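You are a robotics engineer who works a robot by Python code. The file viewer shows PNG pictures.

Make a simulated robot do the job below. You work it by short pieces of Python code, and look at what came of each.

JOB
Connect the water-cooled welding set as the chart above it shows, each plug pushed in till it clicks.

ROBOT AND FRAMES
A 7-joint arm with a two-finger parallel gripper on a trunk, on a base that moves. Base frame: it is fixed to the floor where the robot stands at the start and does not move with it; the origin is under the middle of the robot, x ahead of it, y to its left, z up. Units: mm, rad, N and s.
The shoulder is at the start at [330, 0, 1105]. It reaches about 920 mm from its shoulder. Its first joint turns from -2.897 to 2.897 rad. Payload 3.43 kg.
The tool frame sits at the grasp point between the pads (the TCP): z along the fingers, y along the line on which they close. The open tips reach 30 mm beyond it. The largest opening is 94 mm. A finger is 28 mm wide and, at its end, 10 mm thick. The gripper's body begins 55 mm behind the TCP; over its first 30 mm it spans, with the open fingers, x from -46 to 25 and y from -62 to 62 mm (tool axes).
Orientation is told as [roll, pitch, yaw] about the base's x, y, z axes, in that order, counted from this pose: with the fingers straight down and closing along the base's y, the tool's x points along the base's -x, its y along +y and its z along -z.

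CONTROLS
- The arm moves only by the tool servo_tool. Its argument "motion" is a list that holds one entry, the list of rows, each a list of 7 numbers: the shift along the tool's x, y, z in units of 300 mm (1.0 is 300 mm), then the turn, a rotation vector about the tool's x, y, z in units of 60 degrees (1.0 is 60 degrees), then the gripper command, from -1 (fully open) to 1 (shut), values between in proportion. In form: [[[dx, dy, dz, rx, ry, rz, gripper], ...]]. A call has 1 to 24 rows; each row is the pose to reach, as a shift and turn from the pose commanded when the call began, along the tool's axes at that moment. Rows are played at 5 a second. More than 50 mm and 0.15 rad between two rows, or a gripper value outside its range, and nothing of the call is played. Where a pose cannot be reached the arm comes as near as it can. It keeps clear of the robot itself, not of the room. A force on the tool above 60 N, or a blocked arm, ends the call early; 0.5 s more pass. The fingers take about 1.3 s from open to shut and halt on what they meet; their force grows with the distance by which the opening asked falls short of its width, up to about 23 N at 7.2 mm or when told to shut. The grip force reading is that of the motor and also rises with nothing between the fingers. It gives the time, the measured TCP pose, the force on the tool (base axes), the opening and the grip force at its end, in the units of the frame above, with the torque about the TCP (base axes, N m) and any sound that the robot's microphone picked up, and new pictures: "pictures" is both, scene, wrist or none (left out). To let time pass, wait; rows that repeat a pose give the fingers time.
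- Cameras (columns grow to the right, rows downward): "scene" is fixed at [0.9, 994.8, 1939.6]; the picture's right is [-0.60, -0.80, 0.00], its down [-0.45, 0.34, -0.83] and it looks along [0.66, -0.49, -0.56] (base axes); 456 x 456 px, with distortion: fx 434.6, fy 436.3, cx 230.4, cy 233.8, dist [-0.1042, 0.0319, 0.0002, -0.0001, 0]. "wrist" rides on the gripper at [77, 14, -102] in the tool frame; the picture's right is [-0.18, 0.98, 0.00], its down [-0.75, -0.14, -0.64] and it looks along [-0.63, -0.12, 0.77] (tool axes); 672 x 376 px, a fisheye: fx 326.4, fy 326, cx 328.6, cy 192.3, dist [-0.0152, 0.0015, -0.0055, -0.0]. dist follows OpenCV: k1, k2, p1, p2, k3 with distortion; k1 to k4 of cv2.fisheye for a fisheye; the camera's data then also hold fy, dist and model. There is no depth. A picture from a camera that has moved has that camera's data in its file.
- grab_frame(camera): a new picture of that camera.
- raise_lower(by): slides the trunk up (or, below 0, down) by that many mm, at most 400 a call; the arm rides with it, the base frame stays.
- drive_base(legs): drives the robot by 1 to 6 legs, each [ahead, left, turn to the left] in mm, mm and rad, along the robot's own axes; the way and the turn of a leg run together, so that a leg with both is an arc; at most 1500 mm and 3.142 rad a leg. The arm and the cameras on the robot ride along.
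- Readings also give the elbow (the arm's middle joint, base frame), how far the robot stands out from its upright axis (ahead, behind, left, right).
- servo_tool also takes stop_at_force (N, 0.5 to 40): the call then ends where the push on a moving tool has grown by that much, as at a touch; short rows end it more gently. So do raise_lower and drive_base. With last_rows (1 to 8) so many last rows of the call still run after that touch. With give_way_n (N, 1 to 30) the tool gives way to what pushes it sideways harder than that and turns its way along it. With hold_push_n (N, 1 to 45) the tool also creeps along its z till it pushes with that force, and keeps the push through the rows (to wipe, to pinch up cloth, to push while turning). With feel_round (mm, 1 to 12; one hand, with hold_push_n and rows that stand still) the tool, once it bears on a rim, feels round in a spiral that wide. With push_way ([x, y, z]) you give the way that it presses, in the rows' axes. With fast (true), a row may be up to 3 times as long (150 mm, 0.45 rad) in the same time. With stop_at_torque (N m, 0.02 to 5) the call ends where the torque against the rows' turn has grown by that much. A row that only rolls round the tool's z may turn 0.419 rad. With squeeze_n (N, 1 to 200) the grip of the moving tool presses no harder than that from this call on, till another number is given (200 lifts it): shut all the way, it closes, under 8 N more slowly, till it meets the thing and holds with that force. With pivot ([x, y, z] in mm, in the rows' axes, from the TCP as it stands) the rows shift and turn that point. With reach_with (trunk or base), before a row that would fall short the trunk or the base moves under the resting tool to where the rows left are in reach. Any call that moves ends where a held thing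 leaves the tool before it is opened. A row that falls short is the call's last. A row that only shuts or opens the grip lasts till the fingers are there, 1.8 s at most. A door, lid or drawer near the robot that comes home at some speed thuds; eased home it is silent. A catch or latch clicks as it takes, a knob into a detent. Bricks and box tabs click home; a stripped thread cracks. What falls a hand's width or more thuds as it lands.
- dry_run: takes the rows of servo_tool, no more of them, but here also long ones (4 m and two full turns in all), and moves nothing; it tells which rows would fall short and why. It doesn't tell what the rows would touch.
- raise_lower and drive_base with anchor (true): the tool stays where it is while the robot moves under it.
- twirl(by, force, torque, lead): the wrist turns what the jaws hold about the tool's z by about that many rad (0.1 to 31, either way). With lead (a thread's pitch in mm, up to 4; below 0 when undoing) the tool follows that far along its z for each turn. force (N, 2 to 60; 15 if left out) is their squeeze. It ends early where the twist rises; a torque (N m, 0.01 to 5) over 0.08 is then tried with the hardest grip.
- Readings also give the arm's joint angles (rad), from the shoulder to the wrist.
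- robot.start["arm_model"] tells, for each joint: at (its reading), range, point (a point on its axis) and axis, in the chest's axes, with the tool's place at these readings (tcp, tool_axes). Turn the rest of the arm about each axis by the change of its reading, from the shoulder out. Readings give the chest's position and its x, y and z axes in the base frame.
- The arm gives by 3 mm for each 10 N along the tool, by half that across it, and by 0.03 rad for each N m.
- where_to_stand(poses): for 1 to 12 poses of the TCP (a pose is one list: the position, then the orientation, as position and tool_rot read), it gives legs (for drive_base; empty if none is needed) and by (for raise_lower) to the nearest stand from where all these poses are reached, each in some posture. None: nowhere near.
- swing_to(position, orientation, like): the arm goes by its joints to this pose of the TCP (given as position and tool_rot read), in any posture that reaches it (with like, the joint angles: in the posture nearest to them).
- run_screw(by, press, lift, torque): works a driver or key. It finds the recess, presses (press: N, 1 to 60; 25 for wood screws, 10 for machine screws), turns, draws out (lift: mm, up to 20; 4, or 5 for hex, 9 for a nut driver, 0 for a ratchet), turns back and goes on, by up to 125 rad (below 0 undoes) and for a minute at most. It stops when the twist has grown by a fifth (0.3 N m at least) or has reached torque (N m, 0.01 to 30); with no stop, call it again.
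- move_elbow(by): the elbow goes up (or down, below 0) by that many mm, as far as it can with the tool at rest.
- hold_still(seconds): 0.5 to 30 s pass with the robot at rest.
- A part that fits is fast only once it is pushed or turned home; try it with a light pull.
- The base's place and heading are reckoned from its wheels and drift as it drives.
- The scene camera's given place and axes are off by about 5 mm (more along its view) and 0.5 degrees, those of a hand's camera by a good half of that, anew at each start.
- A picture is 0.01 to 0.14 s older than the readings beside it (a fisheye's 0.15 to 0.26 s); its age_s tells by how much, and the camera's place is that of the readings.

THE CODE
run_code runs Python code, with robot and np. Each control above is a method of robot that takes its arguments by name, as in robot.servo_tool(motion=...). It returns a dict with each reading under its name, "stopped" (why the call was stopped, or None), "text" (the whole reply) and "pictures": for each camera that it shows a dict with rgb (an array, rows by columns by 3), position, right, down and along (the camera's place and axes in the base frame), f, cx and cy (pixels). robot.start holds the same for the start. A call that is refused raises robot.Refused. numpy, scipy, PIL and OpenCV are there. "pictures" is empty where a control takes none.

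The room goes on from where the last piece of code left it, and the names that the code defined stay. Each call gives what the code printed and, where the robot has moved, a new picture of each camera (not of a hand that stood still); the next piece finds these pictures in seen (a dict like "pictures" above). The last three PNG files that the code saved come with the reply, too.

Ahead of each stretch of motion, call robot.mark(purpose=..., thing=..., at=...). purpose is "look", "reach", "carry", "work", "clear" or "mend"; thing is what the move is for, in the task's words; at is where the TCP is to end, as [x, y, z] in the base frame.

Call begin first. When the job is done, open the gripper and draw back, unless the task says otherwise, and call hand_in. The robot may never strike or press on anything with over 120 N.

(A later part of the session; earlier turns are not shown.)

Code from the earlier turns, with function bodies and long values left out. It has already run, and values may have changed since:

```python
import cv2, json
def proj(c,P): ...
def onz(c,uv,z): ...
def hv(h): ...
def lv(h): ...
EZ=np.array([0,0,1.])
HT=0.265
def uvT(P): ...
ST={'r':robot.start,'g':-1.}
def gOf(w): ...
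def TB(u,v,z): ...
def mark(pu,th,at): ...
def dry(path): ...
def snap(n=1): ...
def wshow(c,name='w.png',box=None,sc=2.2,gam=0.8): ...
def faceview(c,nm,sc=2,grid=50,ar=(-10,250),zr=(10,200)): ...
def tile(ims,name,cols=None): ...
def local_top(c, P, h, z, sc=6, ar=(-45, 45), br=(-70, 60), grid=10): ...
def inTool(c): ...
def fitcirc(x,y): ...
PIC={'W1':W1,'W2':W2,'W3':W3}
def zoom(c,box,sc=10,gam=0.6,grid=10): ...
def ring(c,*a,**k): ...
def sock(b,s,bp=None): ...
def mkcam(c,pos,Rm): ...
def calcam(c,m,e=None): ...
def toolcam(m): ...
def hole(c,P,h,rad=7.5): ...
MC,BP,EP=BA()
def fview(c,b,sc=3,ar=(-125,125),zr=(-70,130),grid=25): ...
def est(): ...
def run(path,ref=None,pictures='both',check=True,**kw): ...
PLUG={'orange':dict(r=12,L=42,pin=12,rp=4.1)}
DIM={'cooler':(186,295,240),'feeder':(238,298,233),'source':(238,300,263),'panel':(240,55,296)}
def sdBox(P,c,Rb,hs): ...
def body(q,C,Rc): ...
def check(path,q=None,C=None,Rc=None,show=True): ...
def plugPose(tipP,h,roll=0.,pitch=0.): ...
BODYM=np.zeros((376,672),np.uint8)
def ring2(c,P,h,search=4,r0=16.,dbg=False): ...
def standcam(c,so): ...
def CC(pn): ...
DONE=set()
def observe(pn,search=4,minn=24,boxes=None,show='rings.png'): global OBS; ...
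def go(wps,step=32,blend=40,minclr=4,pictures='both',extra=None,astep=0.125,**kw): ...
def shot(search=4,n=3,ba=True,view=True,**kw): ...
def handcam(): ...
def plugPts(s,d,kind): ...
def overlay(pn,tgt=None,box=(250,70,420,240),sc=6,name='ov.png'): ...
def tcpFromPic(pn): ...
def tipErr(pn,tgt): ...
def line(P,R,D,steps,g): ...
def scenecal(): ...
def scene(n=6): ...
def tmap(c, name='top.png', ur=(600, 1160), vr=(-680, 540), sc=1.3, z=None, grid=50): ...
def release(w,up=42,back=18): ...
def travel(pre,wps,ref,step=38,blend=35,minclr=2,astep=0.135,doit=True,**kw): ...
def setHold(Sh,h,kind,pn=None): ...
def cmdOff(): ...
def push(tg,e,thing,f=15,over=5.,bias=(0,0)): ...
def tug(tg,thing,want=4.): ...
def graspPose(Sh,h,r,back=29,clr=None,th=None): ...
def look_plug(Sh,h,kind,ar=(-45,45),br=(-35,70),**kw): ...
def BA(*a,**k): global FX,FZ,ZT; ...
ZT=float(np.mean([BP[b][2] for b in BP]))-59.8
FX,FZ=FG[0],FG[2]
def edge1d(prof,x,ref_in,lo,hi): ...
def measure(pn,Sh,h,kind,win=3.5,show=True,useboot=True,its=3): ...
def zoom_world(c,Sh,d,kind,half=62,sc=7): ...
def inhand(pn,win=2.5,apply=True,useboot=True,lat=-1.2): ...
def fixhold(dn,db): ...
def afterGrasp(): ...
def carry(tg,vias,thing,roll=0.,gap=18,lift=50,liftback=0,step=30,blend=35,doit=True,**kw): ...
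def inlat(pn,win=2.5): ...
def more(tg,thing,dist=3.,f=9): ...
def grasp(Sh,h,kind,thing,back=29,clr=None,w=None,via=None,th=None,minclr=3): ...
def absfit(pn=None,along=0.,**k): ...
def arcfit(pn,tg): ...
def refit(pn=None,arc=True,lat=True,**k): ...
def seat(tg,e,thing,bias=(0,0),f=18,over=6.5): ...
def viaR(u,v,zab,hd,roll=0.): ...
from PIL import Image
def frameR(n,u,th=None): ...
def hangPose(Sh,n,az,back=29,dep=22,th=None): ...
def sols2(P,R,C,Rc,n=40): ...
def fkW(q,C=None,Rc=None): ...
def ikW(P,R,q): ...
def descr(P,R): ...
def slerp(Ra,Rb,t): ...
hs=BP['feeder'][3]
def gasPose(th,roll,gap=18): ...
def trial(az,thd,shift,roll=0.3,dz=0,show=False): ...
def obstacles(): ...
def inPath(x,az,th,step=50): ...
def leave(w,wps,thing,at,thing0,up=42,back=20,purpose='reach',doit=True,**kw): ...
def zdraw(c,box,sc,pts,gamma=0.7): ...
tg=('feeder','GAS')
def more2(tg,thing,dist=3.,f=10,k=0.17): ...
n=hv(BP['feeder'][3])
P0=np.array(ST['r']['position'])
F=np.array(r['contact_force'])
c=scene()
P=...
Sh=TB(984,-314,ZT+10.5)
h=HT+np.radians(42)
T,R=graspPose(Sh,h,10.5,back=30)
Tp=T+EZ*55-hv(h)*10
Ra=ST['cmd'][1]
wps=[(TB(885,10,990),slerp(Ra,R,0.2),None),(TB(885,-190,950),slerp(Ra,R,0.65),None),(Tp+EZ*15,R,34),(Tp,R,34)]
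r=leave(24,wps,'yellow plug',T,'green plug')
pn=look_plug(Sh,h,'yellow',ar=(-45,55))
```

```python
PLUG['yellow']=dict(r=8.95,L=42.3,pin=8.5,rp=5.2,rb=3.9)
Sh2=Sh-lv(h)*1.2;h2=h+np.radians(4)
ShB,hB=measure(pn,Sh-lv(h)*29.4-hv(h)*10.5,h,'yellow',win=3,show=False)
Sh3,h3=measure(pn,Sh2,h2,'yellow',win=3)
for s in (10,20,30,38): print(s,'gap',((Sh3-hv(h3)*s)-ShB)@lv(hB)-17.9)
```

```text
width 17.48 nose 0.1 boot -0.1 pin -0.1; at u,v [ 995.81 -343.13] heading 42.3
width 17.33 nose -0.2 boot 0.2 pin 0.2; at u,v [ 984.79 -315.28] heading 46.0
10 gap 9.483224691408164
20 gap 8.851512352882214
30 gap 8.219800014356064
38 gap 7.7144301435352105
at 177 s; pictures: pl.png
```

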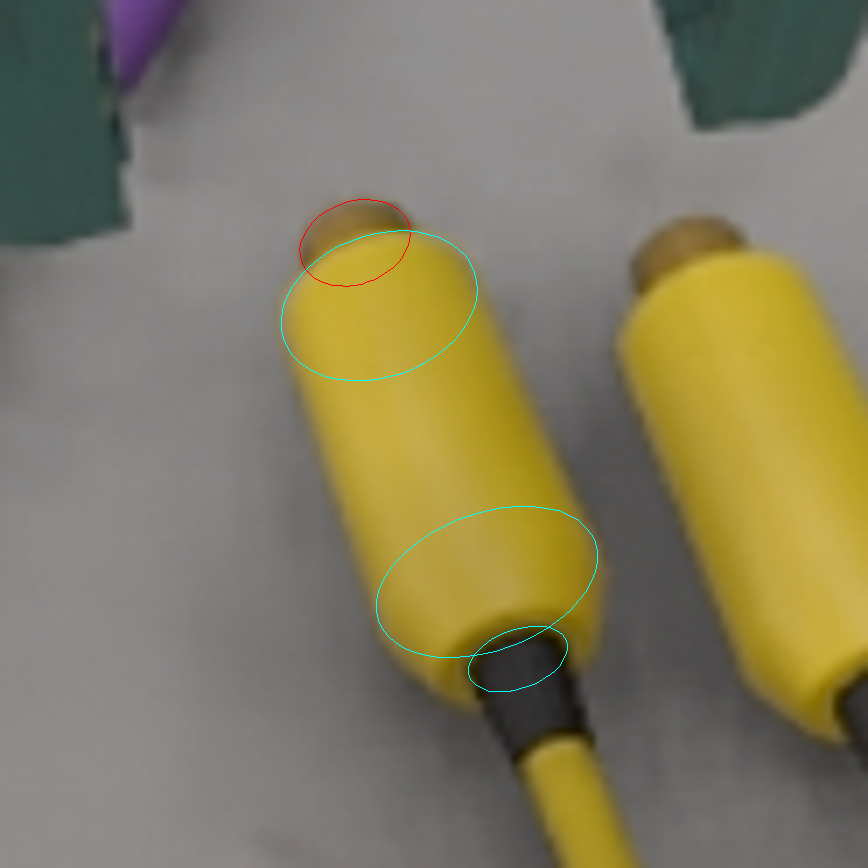

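```python
PLUG['yellow']['r']=8.7
Sh,h=measure(pn,Sh3,h3,'yellow',win=2,show=False)
r=grasp(Sh+lv(h)*2.9,h-0.008,'yellow','yellow plug',back=29.5,w=24,via=[EZ*24])
tg=('source','COOLER')
for roll in (0.38,0.25):
    vias=[viaR(1000,-250,150,25,roll*0.6)]
    carry(tg,vias,'yellow plug',roll,lift=60,doit=False)
```

```text
width 17.37 nose -0.4 boot 0.4 pin 0.2; at u,v [ 985.05 -315.07] heading 46.0
true-cmd [-0.69  0.36 -0.43]
rows 5 end q [ 0.32  0.43  0.39  1.3   0.22 -1.65 -1.44] margin 0.22 (j6 row 0) elbow [ 696.   48. 1023.] 
   {}
t=178.4 pos=[1017.8, -69.5, 815.2] rot=[-0.006, -0.4, 1.055] F=[-0.1, -0.2, 0.8] T=[0.0, 0.0, 0.03] w=16.5 gf=23.6 stop=None
   q=[0.318, 0.426, 0.389, 1.306, 0.239, -1.648, -1.433] elbow=[693.5, 46.2, 1021.8] chest=[510.6, 69.9, 1345.9] {"joints allow a turn about the tool's z of": [5.061, -1.745]}
   panel ARGON off [ 0.9 -0.5] r 15.93 n 72 rms 0.04
cost 68.3 mount [ 0.85 -0.56  3.52] [-0.01  0.2   0.21] sd [0.19 0.77 0.52] finger [ 12.99 -13.67  27.4    0.99  -1.04] last stand [ 0.69 -0.11 -0.07]
   cooler [978.08 603.99 842.41   0.29  50.06  -0.    79.68] 16.60 deg sd [0.47 0.43 0.93] 0.18
   feeder [927.91 306.89 842.33   0.3   74.85  50.21  79.76] 17.46 deg sd [0.32 0.24 0.9 ] 0.07
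   source [1106.95   97.03  842.11    0.23   60.1    60.15   79.72] 13.01 deg sd [0.43 0.4  0.92] 0.26
   panel [1200.44 -144.64  842.24    0.28   74.88   74.57   89.71] 16.02 deg sd [0.55 0.47 0.93] 0.12
   [] {'W42': [0.22, -0.34, 0.99, 0.06, -0.02, -0.04], 'W43': [0.02, 0.52, 0.32, 0.0, -0.01, 0.02]}
W43
in-hand [-16.17   1.81  31.22] [-0.92  0.    0.39]
in-hand: nose +1.72 boot +0.35
own IK fails at row 5 [1008.05   -5.64  946.87] [ 0.16  0.45  0.48  1.65  0.25 -2.   -1.  ]
every row is in reach
rows 13 end q [-0.24  0.46  0.49  1.64  0.1  -1.7  -0.12] margin 0.01 (j6 row 5) elbow [ 688.  149. 1028.] 
   {'fore': '66 feeder @12', 'hand': '20 source @12', 'rail': '4 source @12', 'cam': '38 feeder @12'}
every row is in reach
at 178 s; pictures: scene, wrist, ov.png
```

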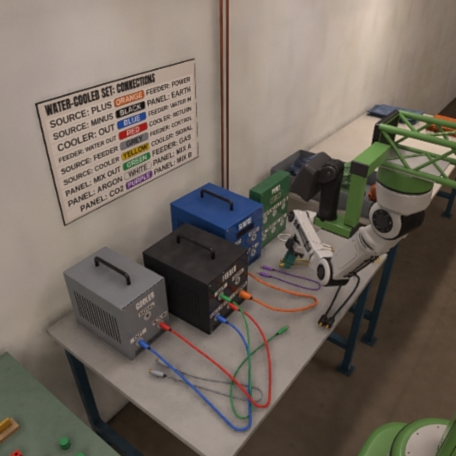

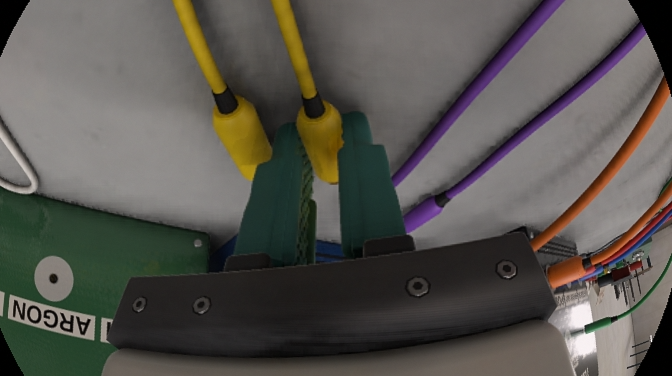

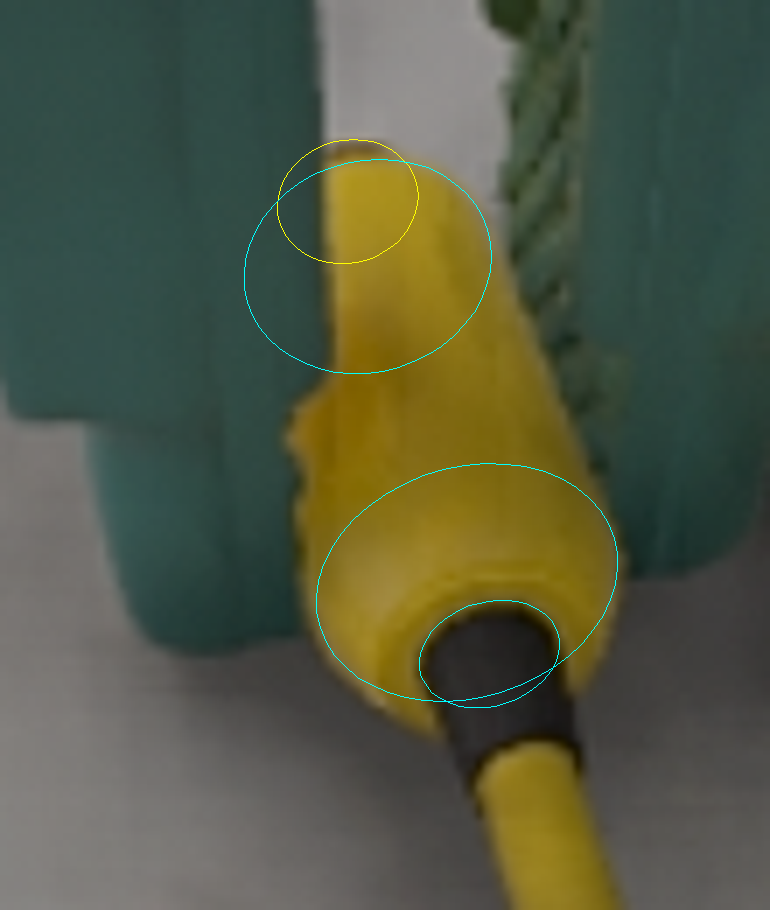

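```python
for roll in (0.2,0.1):
    vias=[viaR(1025,-250,130,20,roll*0.3)]
    carry(tg,vias,'yellow plug',roll,lift=45,doit=False)
```

```text
rows 12 end q [-0.23  0.45  0.45  1.65  0.06 -1.68 -0.11] margin 0.17 (j6 row 5) elbow [ 685.  147. 1026.] 
   {'fore': '63 feeder @11', 'hand': '20 source @11', 'rail': '4 source @11', 'cam': '34 feeder @11'}
every row is in reach
rows 12 end q [-0.24  0.43  0.4   1.65 -0.03 -1.66 -0.1 ] margin 0.18 (j6 row 4) elbow [ 680.  149. 1024.] 
   {'fore': '59 feeder @11', 'hand': '20 source @11', 'rail': '4 source @11', 'cam': '26 feeder @11'}
every row is in reach
at 178 s; pictures: scene, wrist
```

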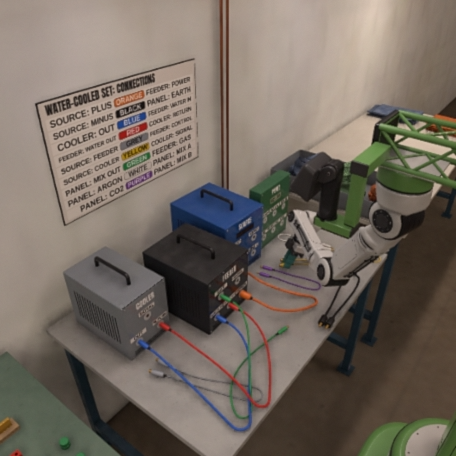

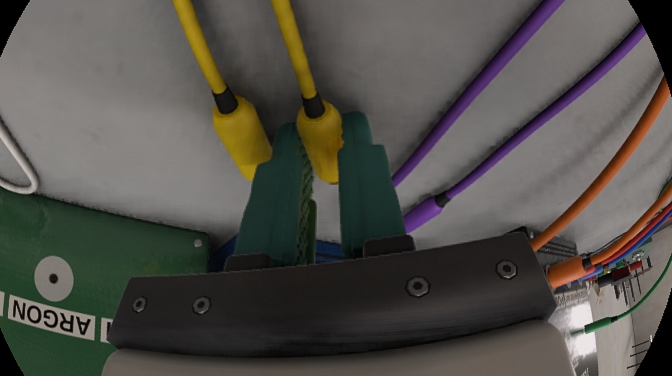

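```python
roll=0.2
e=carry(tg,[viaR(1025,-250,130,20,roll*0.3)],'yellow plug',roll,lift=45,step=28)
e=refit()
```

```text
rows 12 end q [-0.26  0.37  0.46  1.77  0.09 -1.73 -0.09] margin 0.16 (j6 row 5) elbow [ 660.  139. 1012.] 
   {'hand': '50 feeder @11', 'rail': '25 feeder @11', 'cam': '49 feeder @11'}
t=181.2 pos=[1042.6, 140.4, 945.0] rot=[0.224, -0.41, 0.135] F=[-0.4, -0.3, -0.4] T=[-0.01, -0.04, -0.01] w=16.5 gf=23.0 stop=None
   q=[-0.267, 0.365, 0.473, 1.78, 0.091, -1.716, -0.089] elbow=[659.3, 139.1, 1009.8] chest=[510.6, 70.0, 1345.8] {"joints allow a turn about the tool's z of": [4.363, -3.142]}
   source MINUS off [-0.2  0.3] r 15.83 n 72 rms 0.09
   source FEEDER off [-0.1  0.3] r 15.97 n 59 rms 0.08
   panel EARTH off [-0.4  0.6] r 15.88 n 68 rms 0.10
   panel ARGON off [-0.6  0.8] r 15.83 n 62 rms 0.10
   panel MIX OUT off [-0.6  0.5] r 15.82 n 68 rms 0.09
   panel MIX A off [-0.4  0.6] r 15.80 n 60 rms 0.10
cost 69.4 mount [ 0.85 -0.55  3.53] [-0.02  0.2   0.21] sd [0.19 0.77 0.52] finger [ 12.97 -13.69  27.39   0.99  -1.04] last stand [ 0.69 -0.11 -0.06]
   cooler [978.08 603.99 842.43   0.29  50.06  -0.    79.68] 16.61 deg sd [0.47 0.43 0.92] 0.18
   feeder [927.91 306.9  842.35   0.3   74.84  50.21  79.75] 17.47 deg sd [0.32 0.24 0.89] 0.07
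   source [1106.95   97.07  842.14    0.23   60.08   60.2    79.72] 12.99 deg sd [0.42 0.39 0.91] 0.25
   panel [1200.53 -144.64  842.26    0.28   74.91   74.68   89.73] 16.03 deg sd [0.54 0.46 0.93] 0.11
   [] {'W43': [0.03, 0.5, 0.35, 0.0, -0.01, 0.02], 'W44': [0.07, -0.11, -0.21, 0.03, 0.02, -0.03]}
W44
in-hand: nose +1.40 boot +0.72
slip since grasp [0.4 1.1]
tip (along,left,up) [-17.45   1.24   2.29] axis err yaw -0.21 pitch 1.08 deg
in-hand: nose +1.40 boot +0.72
tip (along,left,up) [-17.46   1.18   2.55] axis err yaw -0.02 pitch 0.16 deg
arc: ring seen right 0.37 up -0.29 (n 22, 38..80 deg, rms 0.07)
-> e [-17.46   1.55   2.84]
at 181 s; pictures: scene, wrist, w.png, ov.png
```

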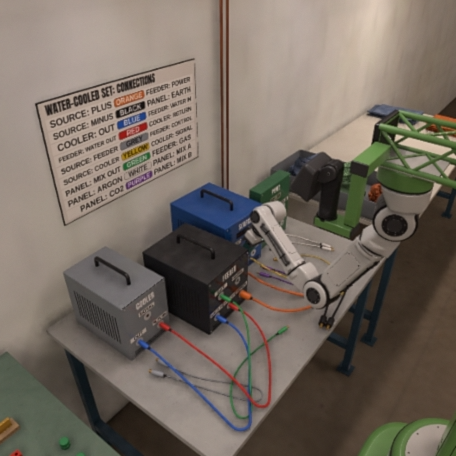

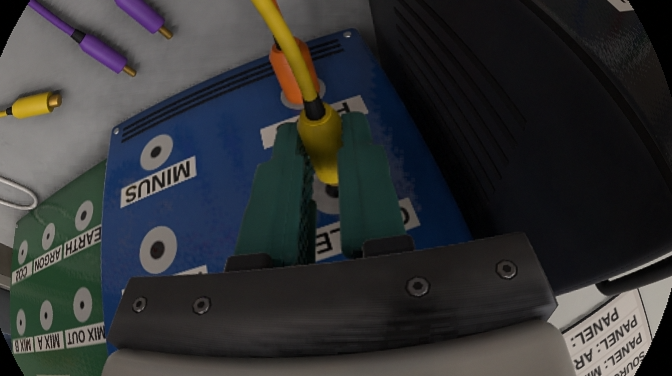

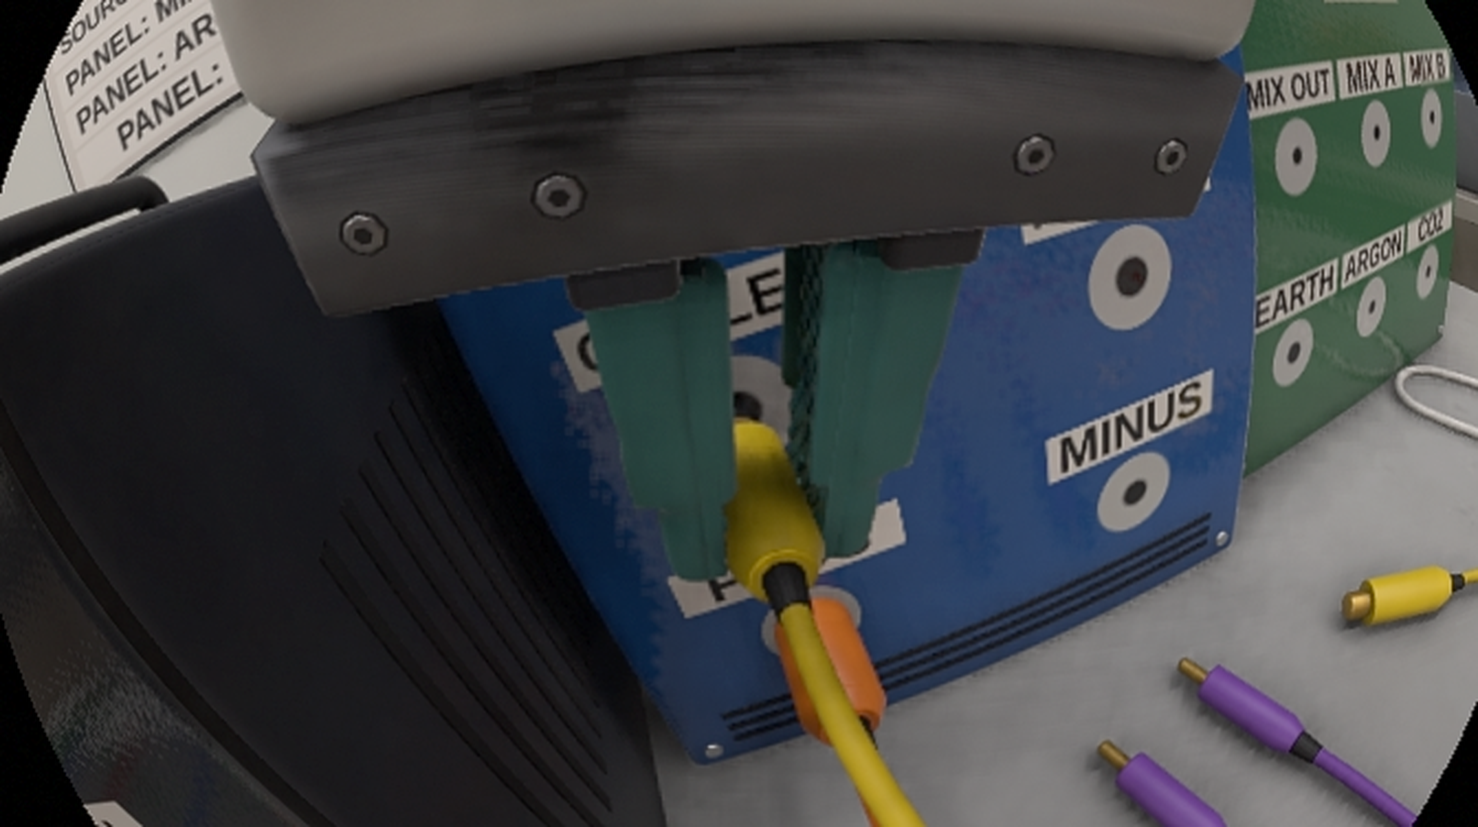

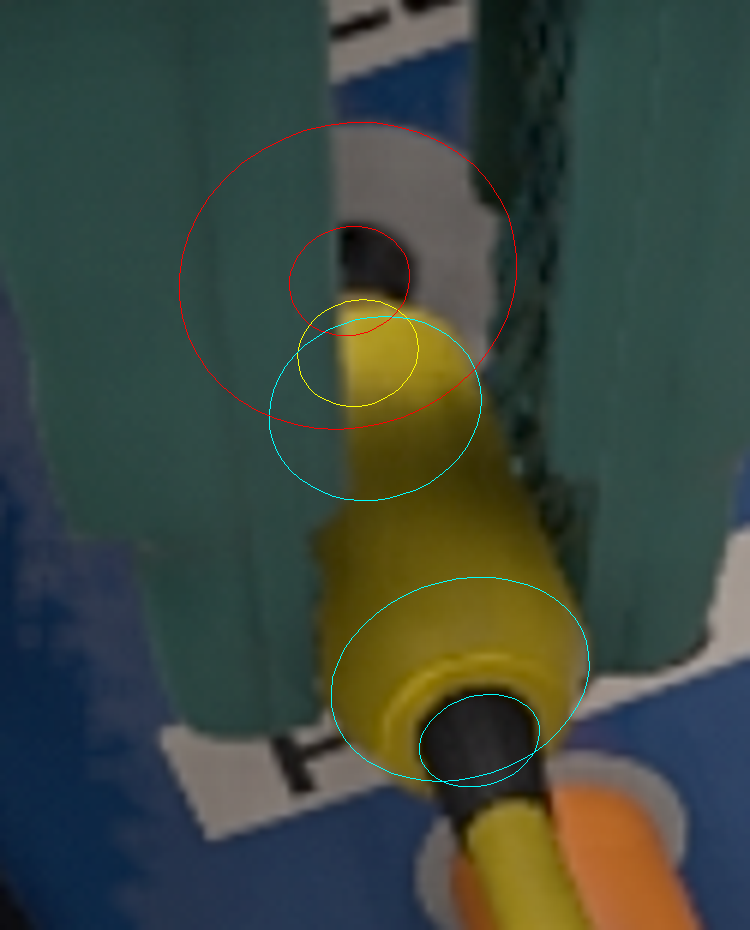

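```python
F=seat(tg,e,'yellow plug',bias=(0,0.5))
c=scene();tmap(c,'top.png',sc=1.1)
```

```text
t=183.4 pos=[1057.3, 141.7, 942.0] rot=[0.225, -0.395, 0.144] F=[-3.1, -0.2, -1.5] T=[0.0, 0.1, 0.04] w=16.5 gf=23.3 stop=stopped in row 8: the force on the tool changed by as much as was asked; the commanded pose now lies on the row's line, as far along as the tool got
   q=[-0.241, 0.407, 0.461, 1.71, 0.082, -1.705, -0.11] elbow=[673.5, 144.0, 1018.7] chest=[510.8, 70.0, 1345.8] {"joints allow a turn about the tool's z of": [4.363, -3.142], 'stopped in row 8': "the force on the tool changed by as much as was asked; the commanded pose now lies on the row's line, as far along as the tool got"}
depth -3.0 of 8.5; force along -3.1 left 0.5 up -1.5; heard None
NO SNAP
   source MINUS off [-0.7 -0.3] r 15.84 n 72 rms 0.08
   source FEEDER off [-0.8 -0.2] r 15.97 n 60 rms 0.06
   panel EARTH off [-0.8 -0.4] r 15.92 n 68 rms 0.10
   panel ARGON off [-0.6 -0.4] r 15.88 n 58 rms 0.22
   panel MIX OUT off [-1.  -0.4] r 15.84 n 71 rms 0.09
   panel MIX A off [-0.7 -0.4] r 15.78 n 59 rms 0.10
cost 70.9 mount [ 0.84 -0.48  3.53] [-0.02  0.21  0.2 ] sd [0.18 0.77 0.52] finger [ 12.93 -13.73  27.34   0.98  -1.04] last stand [ 0.67 -0.12 -0.06]
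   cooler [978.04 604.   842.49   0.29  50.05   0.    79.67] 16.62 deg sd [0.47 0.43 0.92] 0.18
   feeder [927.92 306.92 842.41   0.3   74.84  50.21  79.74] 17.47 deg sd [0.32 0.23 0.89] 0.07
   source [1106.92   97.13  842.2     0.23   60.06   60.15   79.73] 13.02 deg sd [0.41 0.39 0.9 ] 0.25
   panel [1200.52 -144.52  842.31    0.28   74.91   74.74   89.7 ] 16.03 deg sd [0.52 0.45 0.92] 0.10
   [] {'W44': [0.09, -0.01, -0.22, 0.03, 0.03, -0.04], 'W45': [0.06, -0.63, 0.16, -0.01, -0.03, 0.0]}
W45
in-hand: nose +0.85 boot -0.42
tip (along,left,up) [-3.47 -0.66 -1.22] axis err yaw 0.46 pitch -0.59 deg
at 183 s; pictures: scene, wrist, w.png, ov.png, top.png
```

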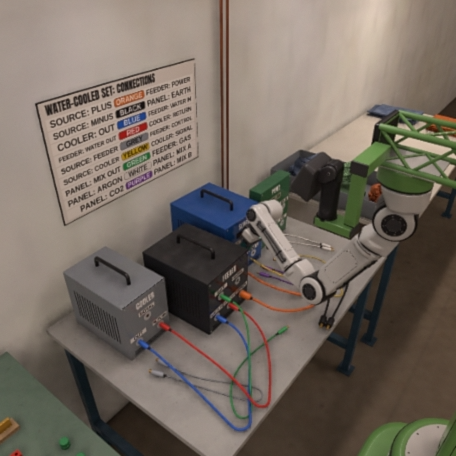

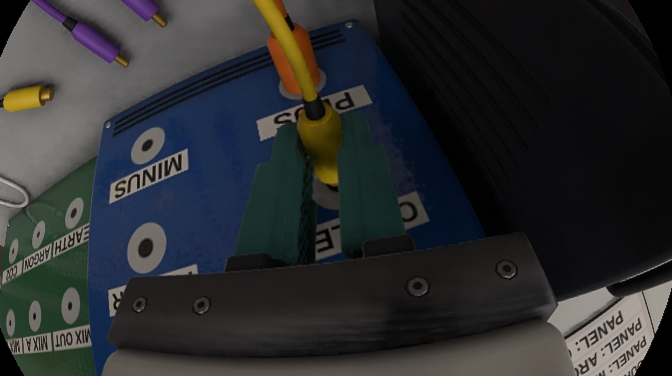

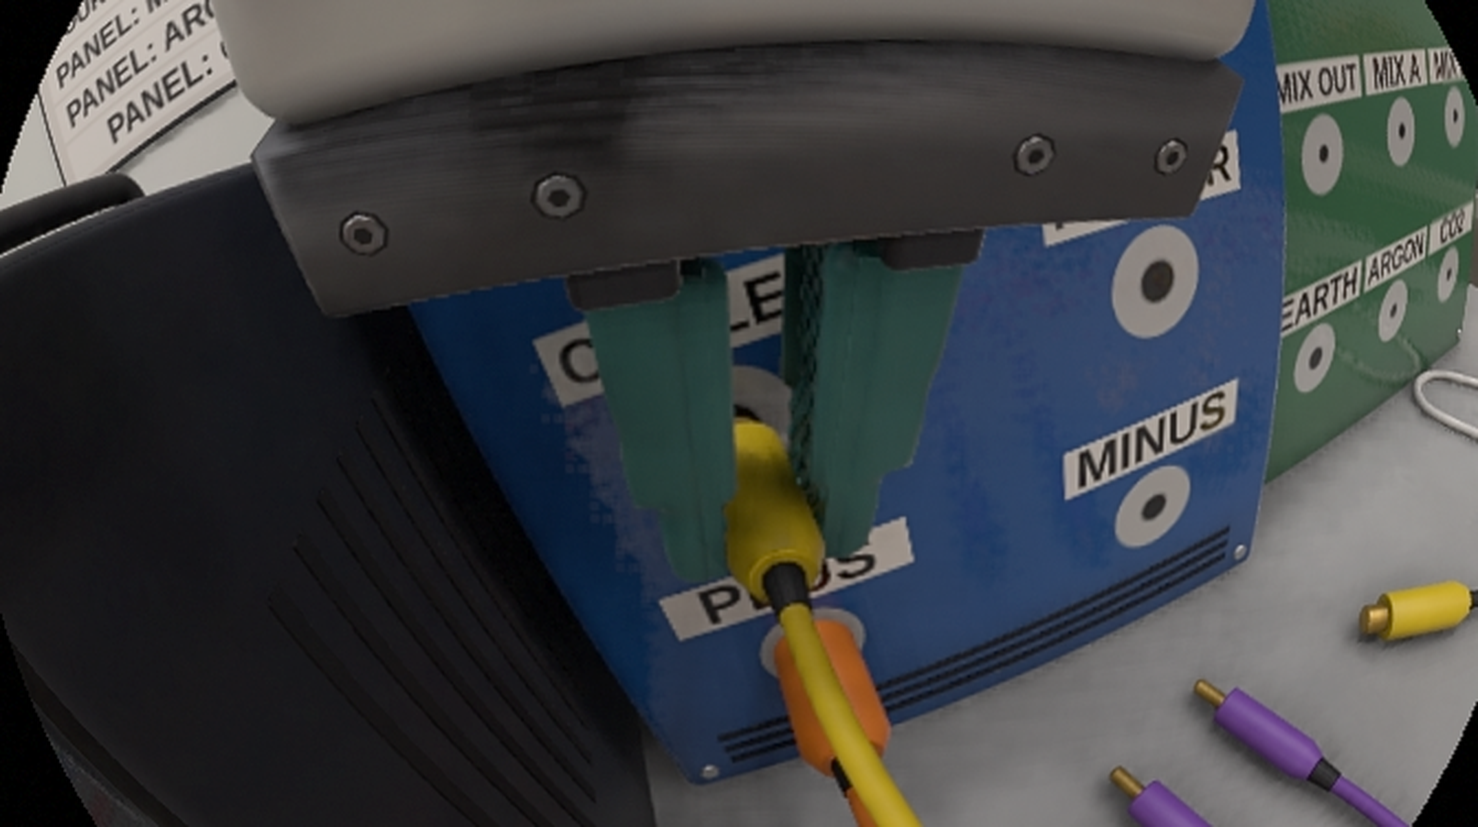

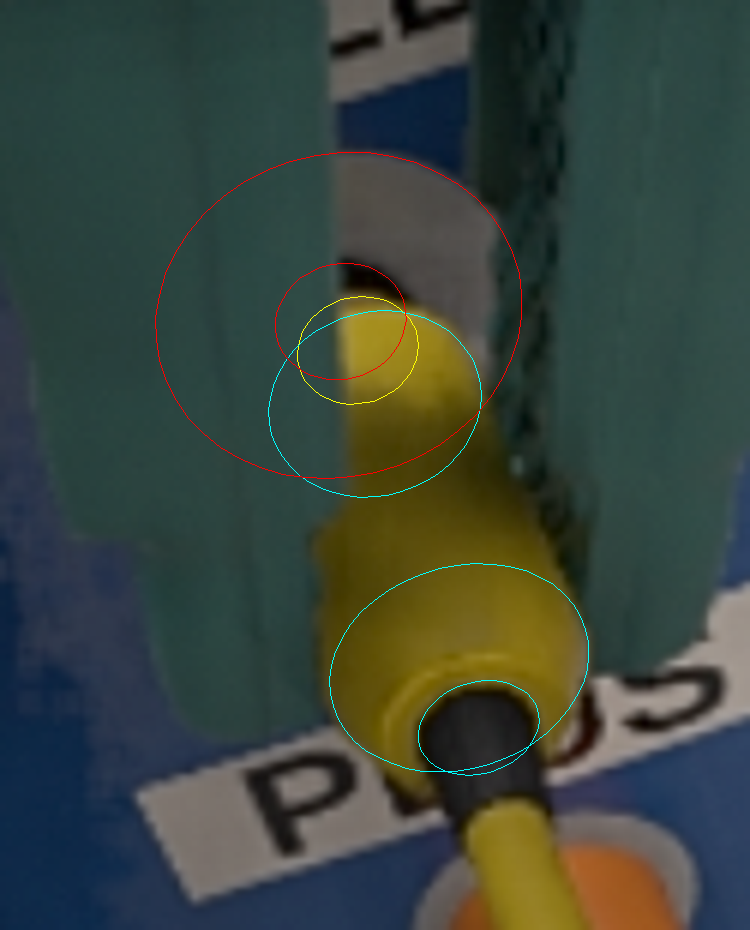

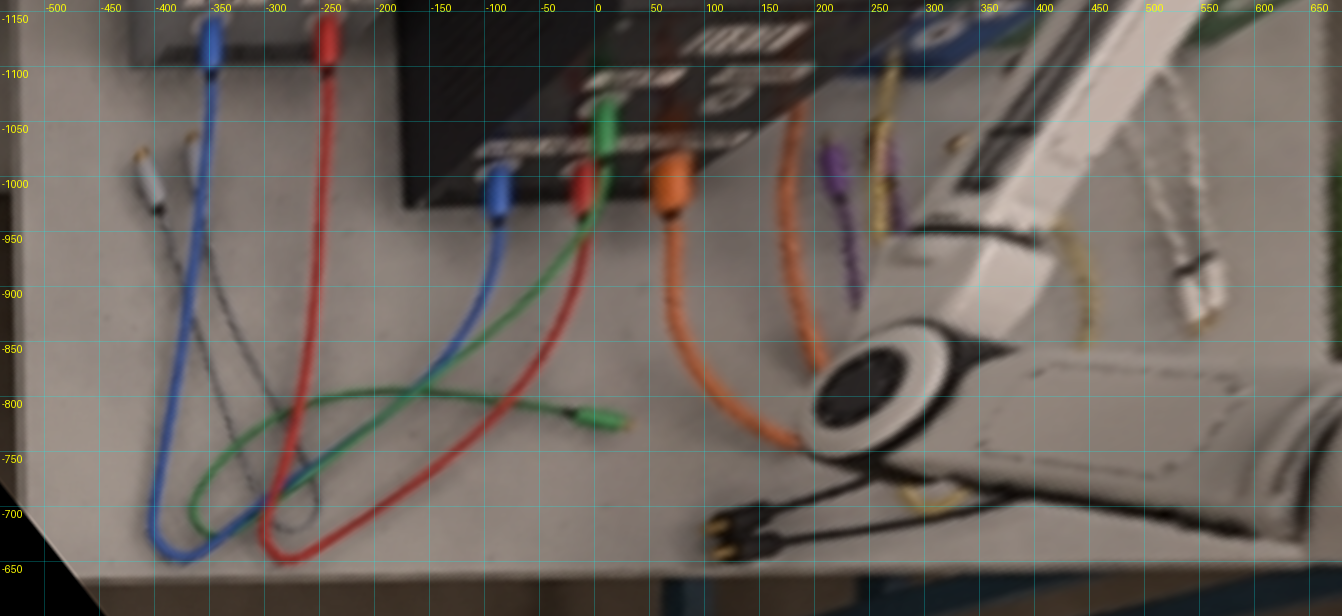

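```python
import copy
H0=copy.deepcopy(ST['hold']);pn=ST['pn']
ST['hold']['s']=ST['hold']['s']+ST['hold']['d']*3.3
fixhold(-1.2,-2.4)
def pinEdge(pn,win=2.5):
    H=ST['hold'];K=PLUG[H['kind']];t=handcam();img=np.sqrt(PIC[pn]['rgb'].astype(np.float32))*16;d=H['d'];u=np.cross(d,[0,1.,0]);y=np.array([0,1.,0]);rad=K['rp'];ys=np.linspace(-0.3,0.0,4)*rad
    x=np.arange(-win-2,win+2,0.08);P=H['s']+d*K['pin']+y*ys[:,None,None]+u*(np.sqrt(rad**2-ys**2)[:,None,None]+x[None,:,None])
    uv=proj(t,P.reshape(-1,3)).reshape(P.shape[:-1]+(2,)).astype(np.float32);I=cv2.remap(img,uv[...,0],uv[...,1],cv2.INTER_CUBIC).mean(0);return edge1d(I,x,None,-win,win)
print(inhand(pn),pinEdge(pn),pinEdge('W44'));e=tipErr(pn,tg);print(arcfit(pn,tg));overlay(pn,tg,(295,140,365,225),12)
```

```text
in-hand: nose +0.65 boot -0.71
[ 0.65 -0.71] -0.07973110530642022 -0.18210582599854647
tip (along,left,up) [-0.18 -0.43 -2.2 ] axis err yaw 0.13 pitch 1.00 deg
arc: ring seen right 0.13 up -0.03 (n 26, 20..74 deg, rms 0.05)
[ 0.13 -0.03]
at 183 s; pictures: ov.png
```

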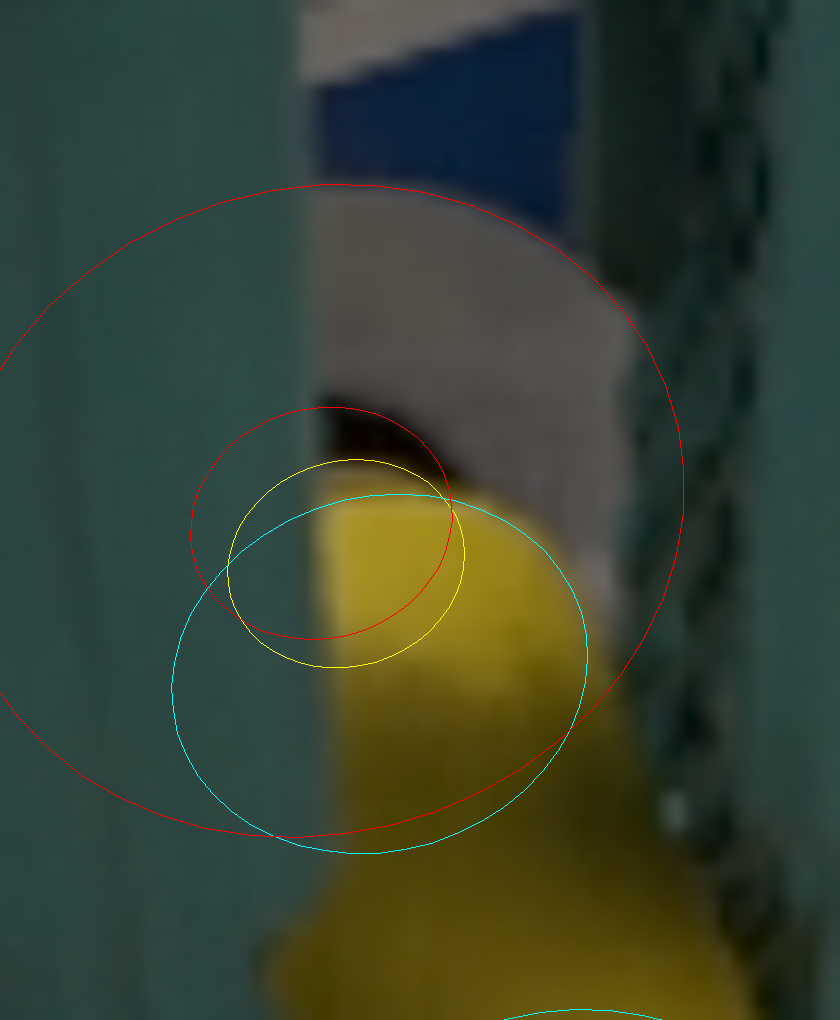

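```python
ims=[]
for p_ in ('W44','W45'):
    cc=CC(p_);q=onz(cc,np.array([46.,101.]) if p_=='W44' else np.array([38.,95.]),ZT+8.7);print(uvT(q))
    ims.append(local_top(cc,q,HT+np.radians(75),ZT+8.7,8,(-35,35),(-35,55),5))
    d_=cc['position']-q;hh=HT+np.radians(75);print('cam right %.1f back %.1f up %.1f'%(-d_@lv(hh),-d_@hv(hh),d_[2]))
tile(ims,'pl.png')
a=zoom(CC('W44'),(0,75,80,130),10,0.8,0);b=zoom(CC('W45'),(0,70,80,125),10,0.8,0);im=Image.new('RGB',(1600,550));im.paste(a,(0,0));im.paste(b,(800,0));im.save('crop.png')
```

```text
[1020.56 -336.45]
cam right -137.0 back -176.3 up 215.4
[1023.3  -337.39]
cam right -124.6 back -176.6 up 213.6
at 183 s; pictures: pl.png, crop.png
```

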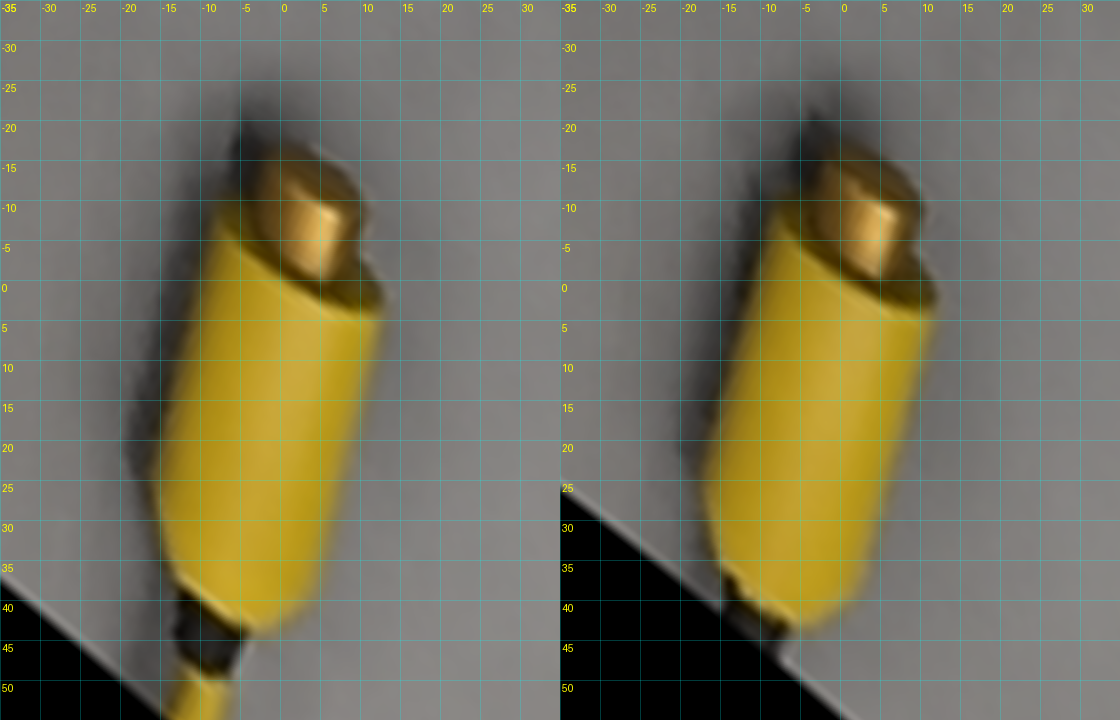

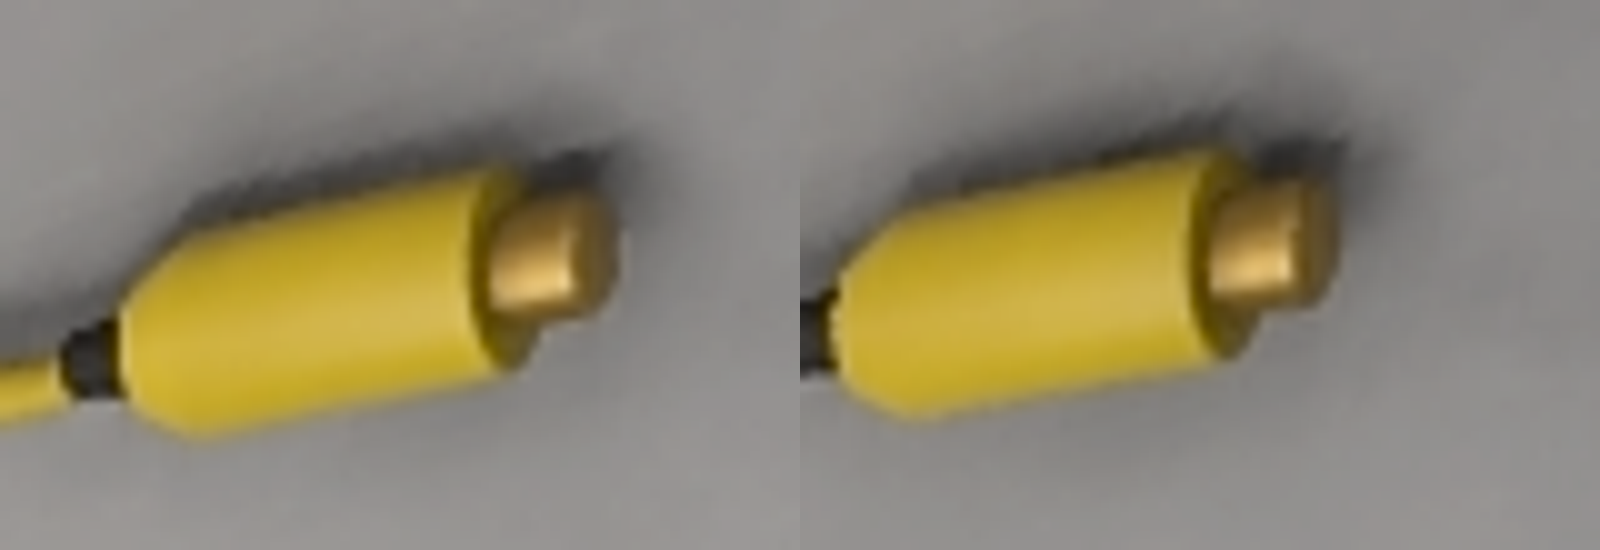

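```python
ST['hold']['s']=ST['hold']['s']-ST['hold']['d']*1.0;fixhold(0.4,0.2);PLUG['yellow']['pin']=9.5
def retry(tg,thing,dl,du,back=2.5,f=18,over=6.5):
    hs=BP[tg[0]][3];n=hv(hs);P,R=est();pin=PLUG[ST['hold']['kind']]['pin'];D=lv(hs)*dl+EZ*du
    mark('work','%s into %s: %s'%(thing,tg[0].upper(),tg[1]),P+D+n*pin)
    m=int(np.ceil((pin+over+back)/2.6))
    path=[(P-n*back+D*0.5,R,1.)]+line(P-n*back+D,R,n,[0.6]+[(pin+over+back-0.6)/m]*m,1.)
    r=run(path,(P,R),check=False,stop_at_force=f);F=np.array(r['contact_force']);dp=(est()[0]-P)@n
    print('moved %.1f; force along %.1f left %.1f up %.1f; heard %s'%(dp,F@n,F@lv(hs),F[2],r.get('heard')))
    if not r.get('heard') and dp>pin-3 and not r['stopped']: r=more2(tg,thing)
    if r.get('heard') and 'snap' in str(r['heard']): return tug(tg,thing)
    print('NO SNAP');pn=shot(3,minn=18,show=None,view=False);inhand(pn);overlay(pn,tg,(270,80,395,235),6);tipErr(pn,tg)
F=retry(tg,'yellow plug',0.4,2.0)
```

```text
t=186.2 pos=[1067.6, 144.6, 943.8] rot=[0.218, -0.39, 0.142] F=[-4.0, -2.4, 0.6] T=[-0.06, 0.18, -0.01] w=16.5 gf=23.4 stop=stopped in row 10: the force on the tool changed by as much as was asked; the commanded pose now lies on the row's line, as far along as the tool got
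   q=[-0.23, 0.436, 0.449, 1.67, 0.065, -1.698, -0.106] elbow=[680.7, 145.1, 1025.0] chest=[510.7, 69.9, 1345.9] {"joints allow a turn about the tool's z of": [4.363, -3.142], 'heard': 'snap', 'stopped in row 10': "the force on the tool changed by as much as was asked; the commanded pose now lies on the row's line, as far along as the tool got"}
moved 11.1; force along -4.4 left -1.4 up 0.6; heard snap
t=186.9 pos=[1065.3, 144.4, 943.4] rot=[0.219, -0.411, 0.134] F=[5.5, -1.1, -2.9] T=[-0.07, -0.05, -0.12] w=16.5 gf=23.0 stop=None
   q=[-0.237, 0.421, 0.452, 1.688, 0.07, -1.679, -0.101] elbow=[675.0, 144.3, 1021.0] chest=[511.0, 70.0, 1345.8] {"joints allow a turn about the tool's z of": [4.363, -3.142]}
pull: force along socket 5.1 N, moved -2.3 of 3.0 None
at 187 s; pictures: scene, wrist
```

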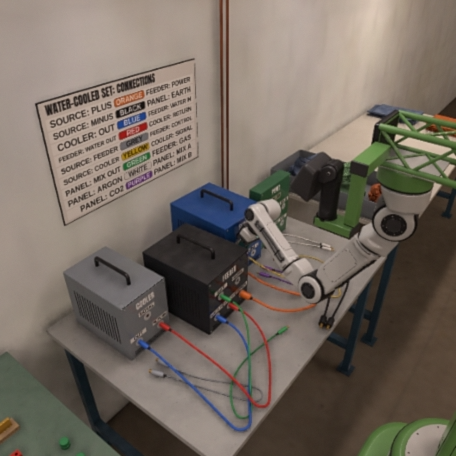

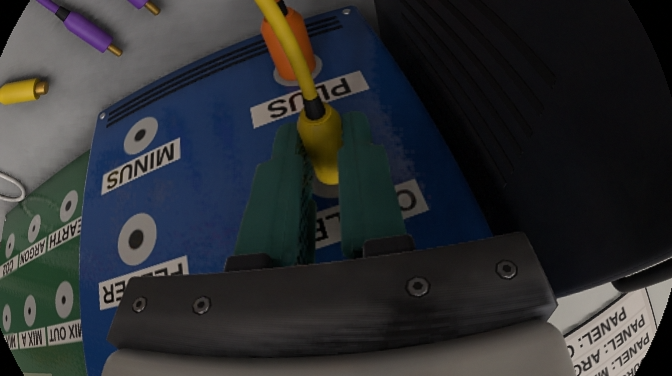

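```python
Sh=TB(1025,-334.5,ZT+8.7);h=HT+np.radians(62)
T,R=graspPose(Sh,h,8.7,back=30);Tp=T+EZ*50-hv(h)*8
Ra=ST['cmd'][1]
wps=[(TB(1020,-250,965),slerp(Ra,R,0.5),30),(Tp+EZ*22,R,32),(Tp,R,32)]
r=leave(27,wps,'yellow plug (second end)',T,'yellow plug',up=38)
pn=look_plug(Sh,h,'yellow')
c=scene();tmap(c,'top.png',sc=1.1)
```

```text
rows 12 end q [ 0.48  0.67  0.2   1.03  0.26 -1.74 -1.67] margin 0.06 (j6 row 6) elbow [ 762.    9. 1077.] 
   {'fore': '67 feeder @0', 'wrist': '69 panel @11', 'hand': '27 source @0', 'rail': '11 source @0', 'cam': '37 feeder @0'}
t=188.8 pos=[1045.5, 117.3, 977.6] rot=[0.209, -0.416, 0.222] F=[0.7, -0.7, 0.8] T=[0.0, -0.03, -0.01] w=26.5 gf=0.1 stop=None
   q=[-0.19, 0.417, 0.459, 1.815, 0.115, -1.829, -0.209] elbow=[679.1, 135.7, 1016.2] chest=[510.7, 70.2, 1345.8] {"joints allow a turn about the tool's z of": [4.363, -2.967]}
t=191.3 pos=[1069.3, -89.9, 862.2] rot=[-0.021, -0.391, 1.355] F=[1.2, -0.4, 0.1] T=[-0.01, 0.01, -0.02] w=31.7 gf=0.0 stop=None
   q=[0.487, 0.651, 0.19, 1.056, 0.281, -1.728, -1.674] elbow=[758.5, 10.7, 1071.5] chest=[510.7, 69.9, 1345.8] {"joints allow a turn about the tool's z of": [5.061, -1.396]}
   source MINUS off [2.1 0.2] r 15.87 n 49 rms 0.24
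   panel EARTH off [ 0.3 -0.4] r 15.84 n 72 rms 0.07
   panel ARGON off [-0.5 -0.5] r 15.89 n 72 rms 0.03
   panel MIX A off [-0.3 -1.1] r 15.95 n 46 rms 0.11
cost 75.6 mount [ 0.82 -0.48  3.62] [0.01 0.23 0.2 ] sd [0.18 0.76 0.51] finger [ 12.87 -13.83  27.56   1.02  -1.  ] last stand [ 0.68 -0.16 -0.06]
   cooler [977.97 604.1  842.34   0.29  50.06   0.    79.69] 16.62 deg sd [0.47 0.42 0.91] 0.18
   feeder [927.96 307.   842.29   0.31  74.83  50.17  79.75] 17.48 deg sd [0.32 0.23 0.88] 0.07
   source [1107.08   97.31  841.96    0.23   60.11   60.2    79.75] 13.06 deg sd [0.39 0.37 0.9 ] 0.25
   panel [1200.63 -144.19  842.07    0.28   74.8    74.65   89.68] 16.01 deg sd [0.47 0.41 0.91] 0.09
   [] {'W45': [0.2, -0.59, 0.08, -0.0, -0.02, -0.0], 'W46': [-0.93, -0.52, 0.87, -0.02, -0.02, 0.03]}
W46
cam right -17.6 back 143.1 up 133.2
at 191 s; pictures: scene, wrist, rings.png, pl.png, top.png
```

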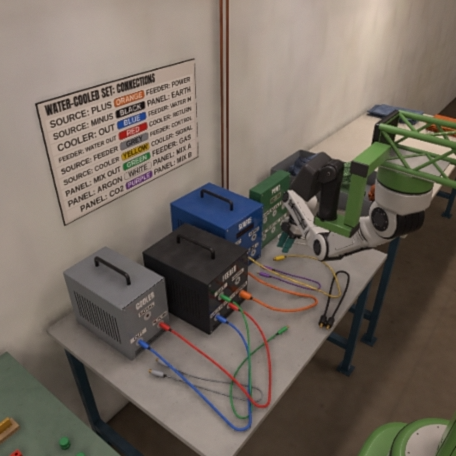

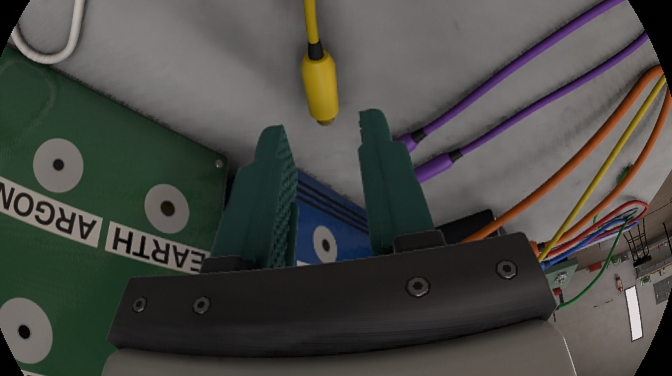

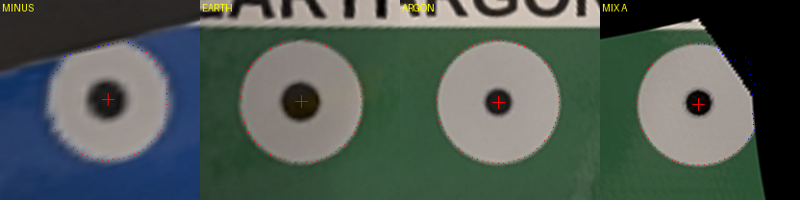

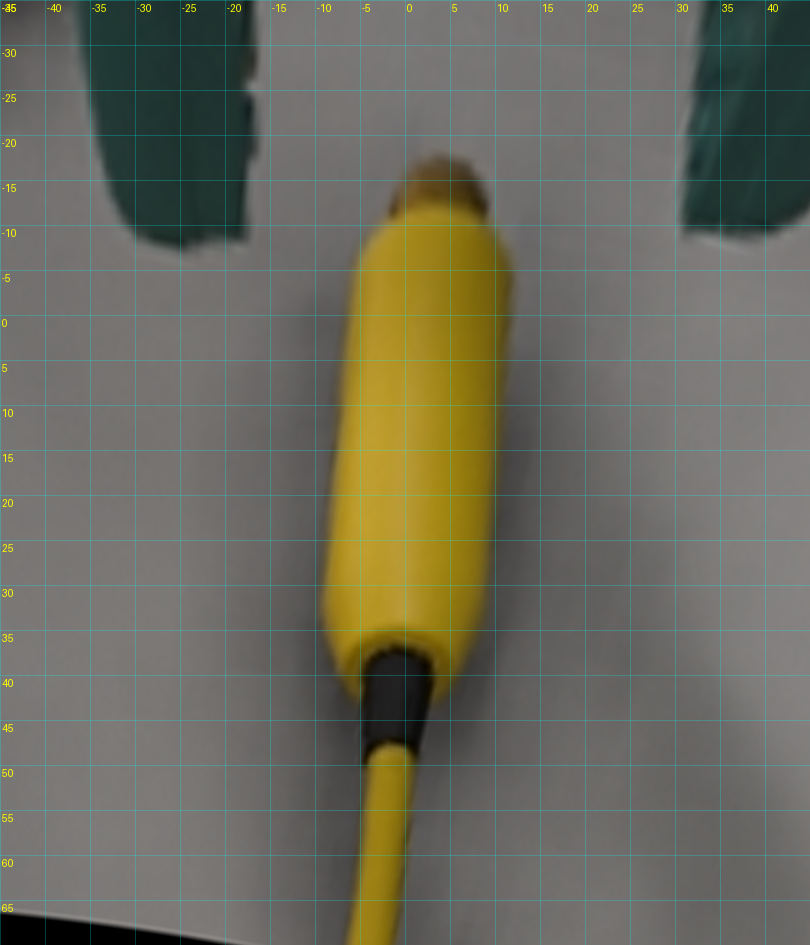

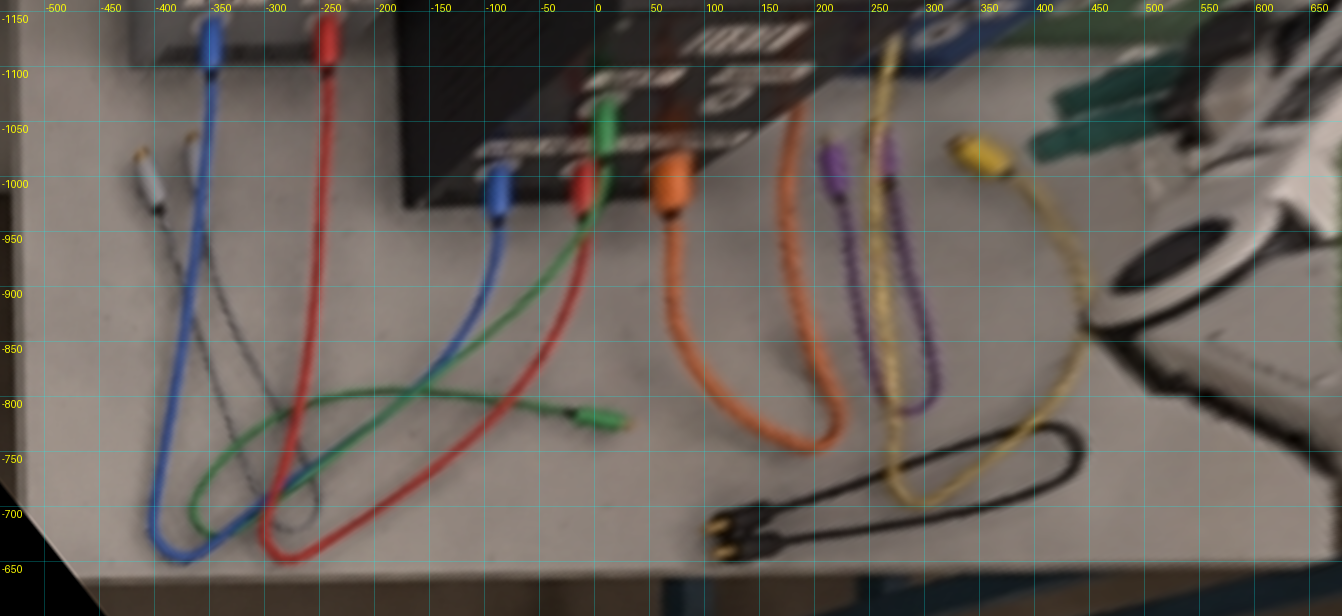

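```python
PLUG['yellow']['pin']=9.0
Sh,h=measure(pn,Sh+hv(h)*4.2-lv(h)*3.2,h-np.radians(5.5),'yellow',win=3)
PLUG['yellow']['pin']=9.5
ims=[]
for p_ in ('W42','W44','W45','W46'):
    cc=CC(p_);ims.append(local_top(cc,TB(1020,-240,0),HT,ZT+7,4,(-50,50),(-45,55),10));d_=cc['position']-TB(1020,-240,ZT+7);print(p_,'right %.0f back %.0f up %.0f'%(-d_@lv(HT),-d_@hv(HT),d_[2]))
tile(ims,'pl2.png');print(ZT)
```

```text
width 17.45 nose -0.2 boot 0.2 pin -0.3; at u,v [1028.83 -333.47] heading 56.8
W42 right 161 back 157 up 143
W44 right -109 back 86 up 217
W45 right -105 back 71 up 215
W46 right 213 back 78 up 135
782.364339571295
at 191 s; pictures: pl.png, pl2.png
```

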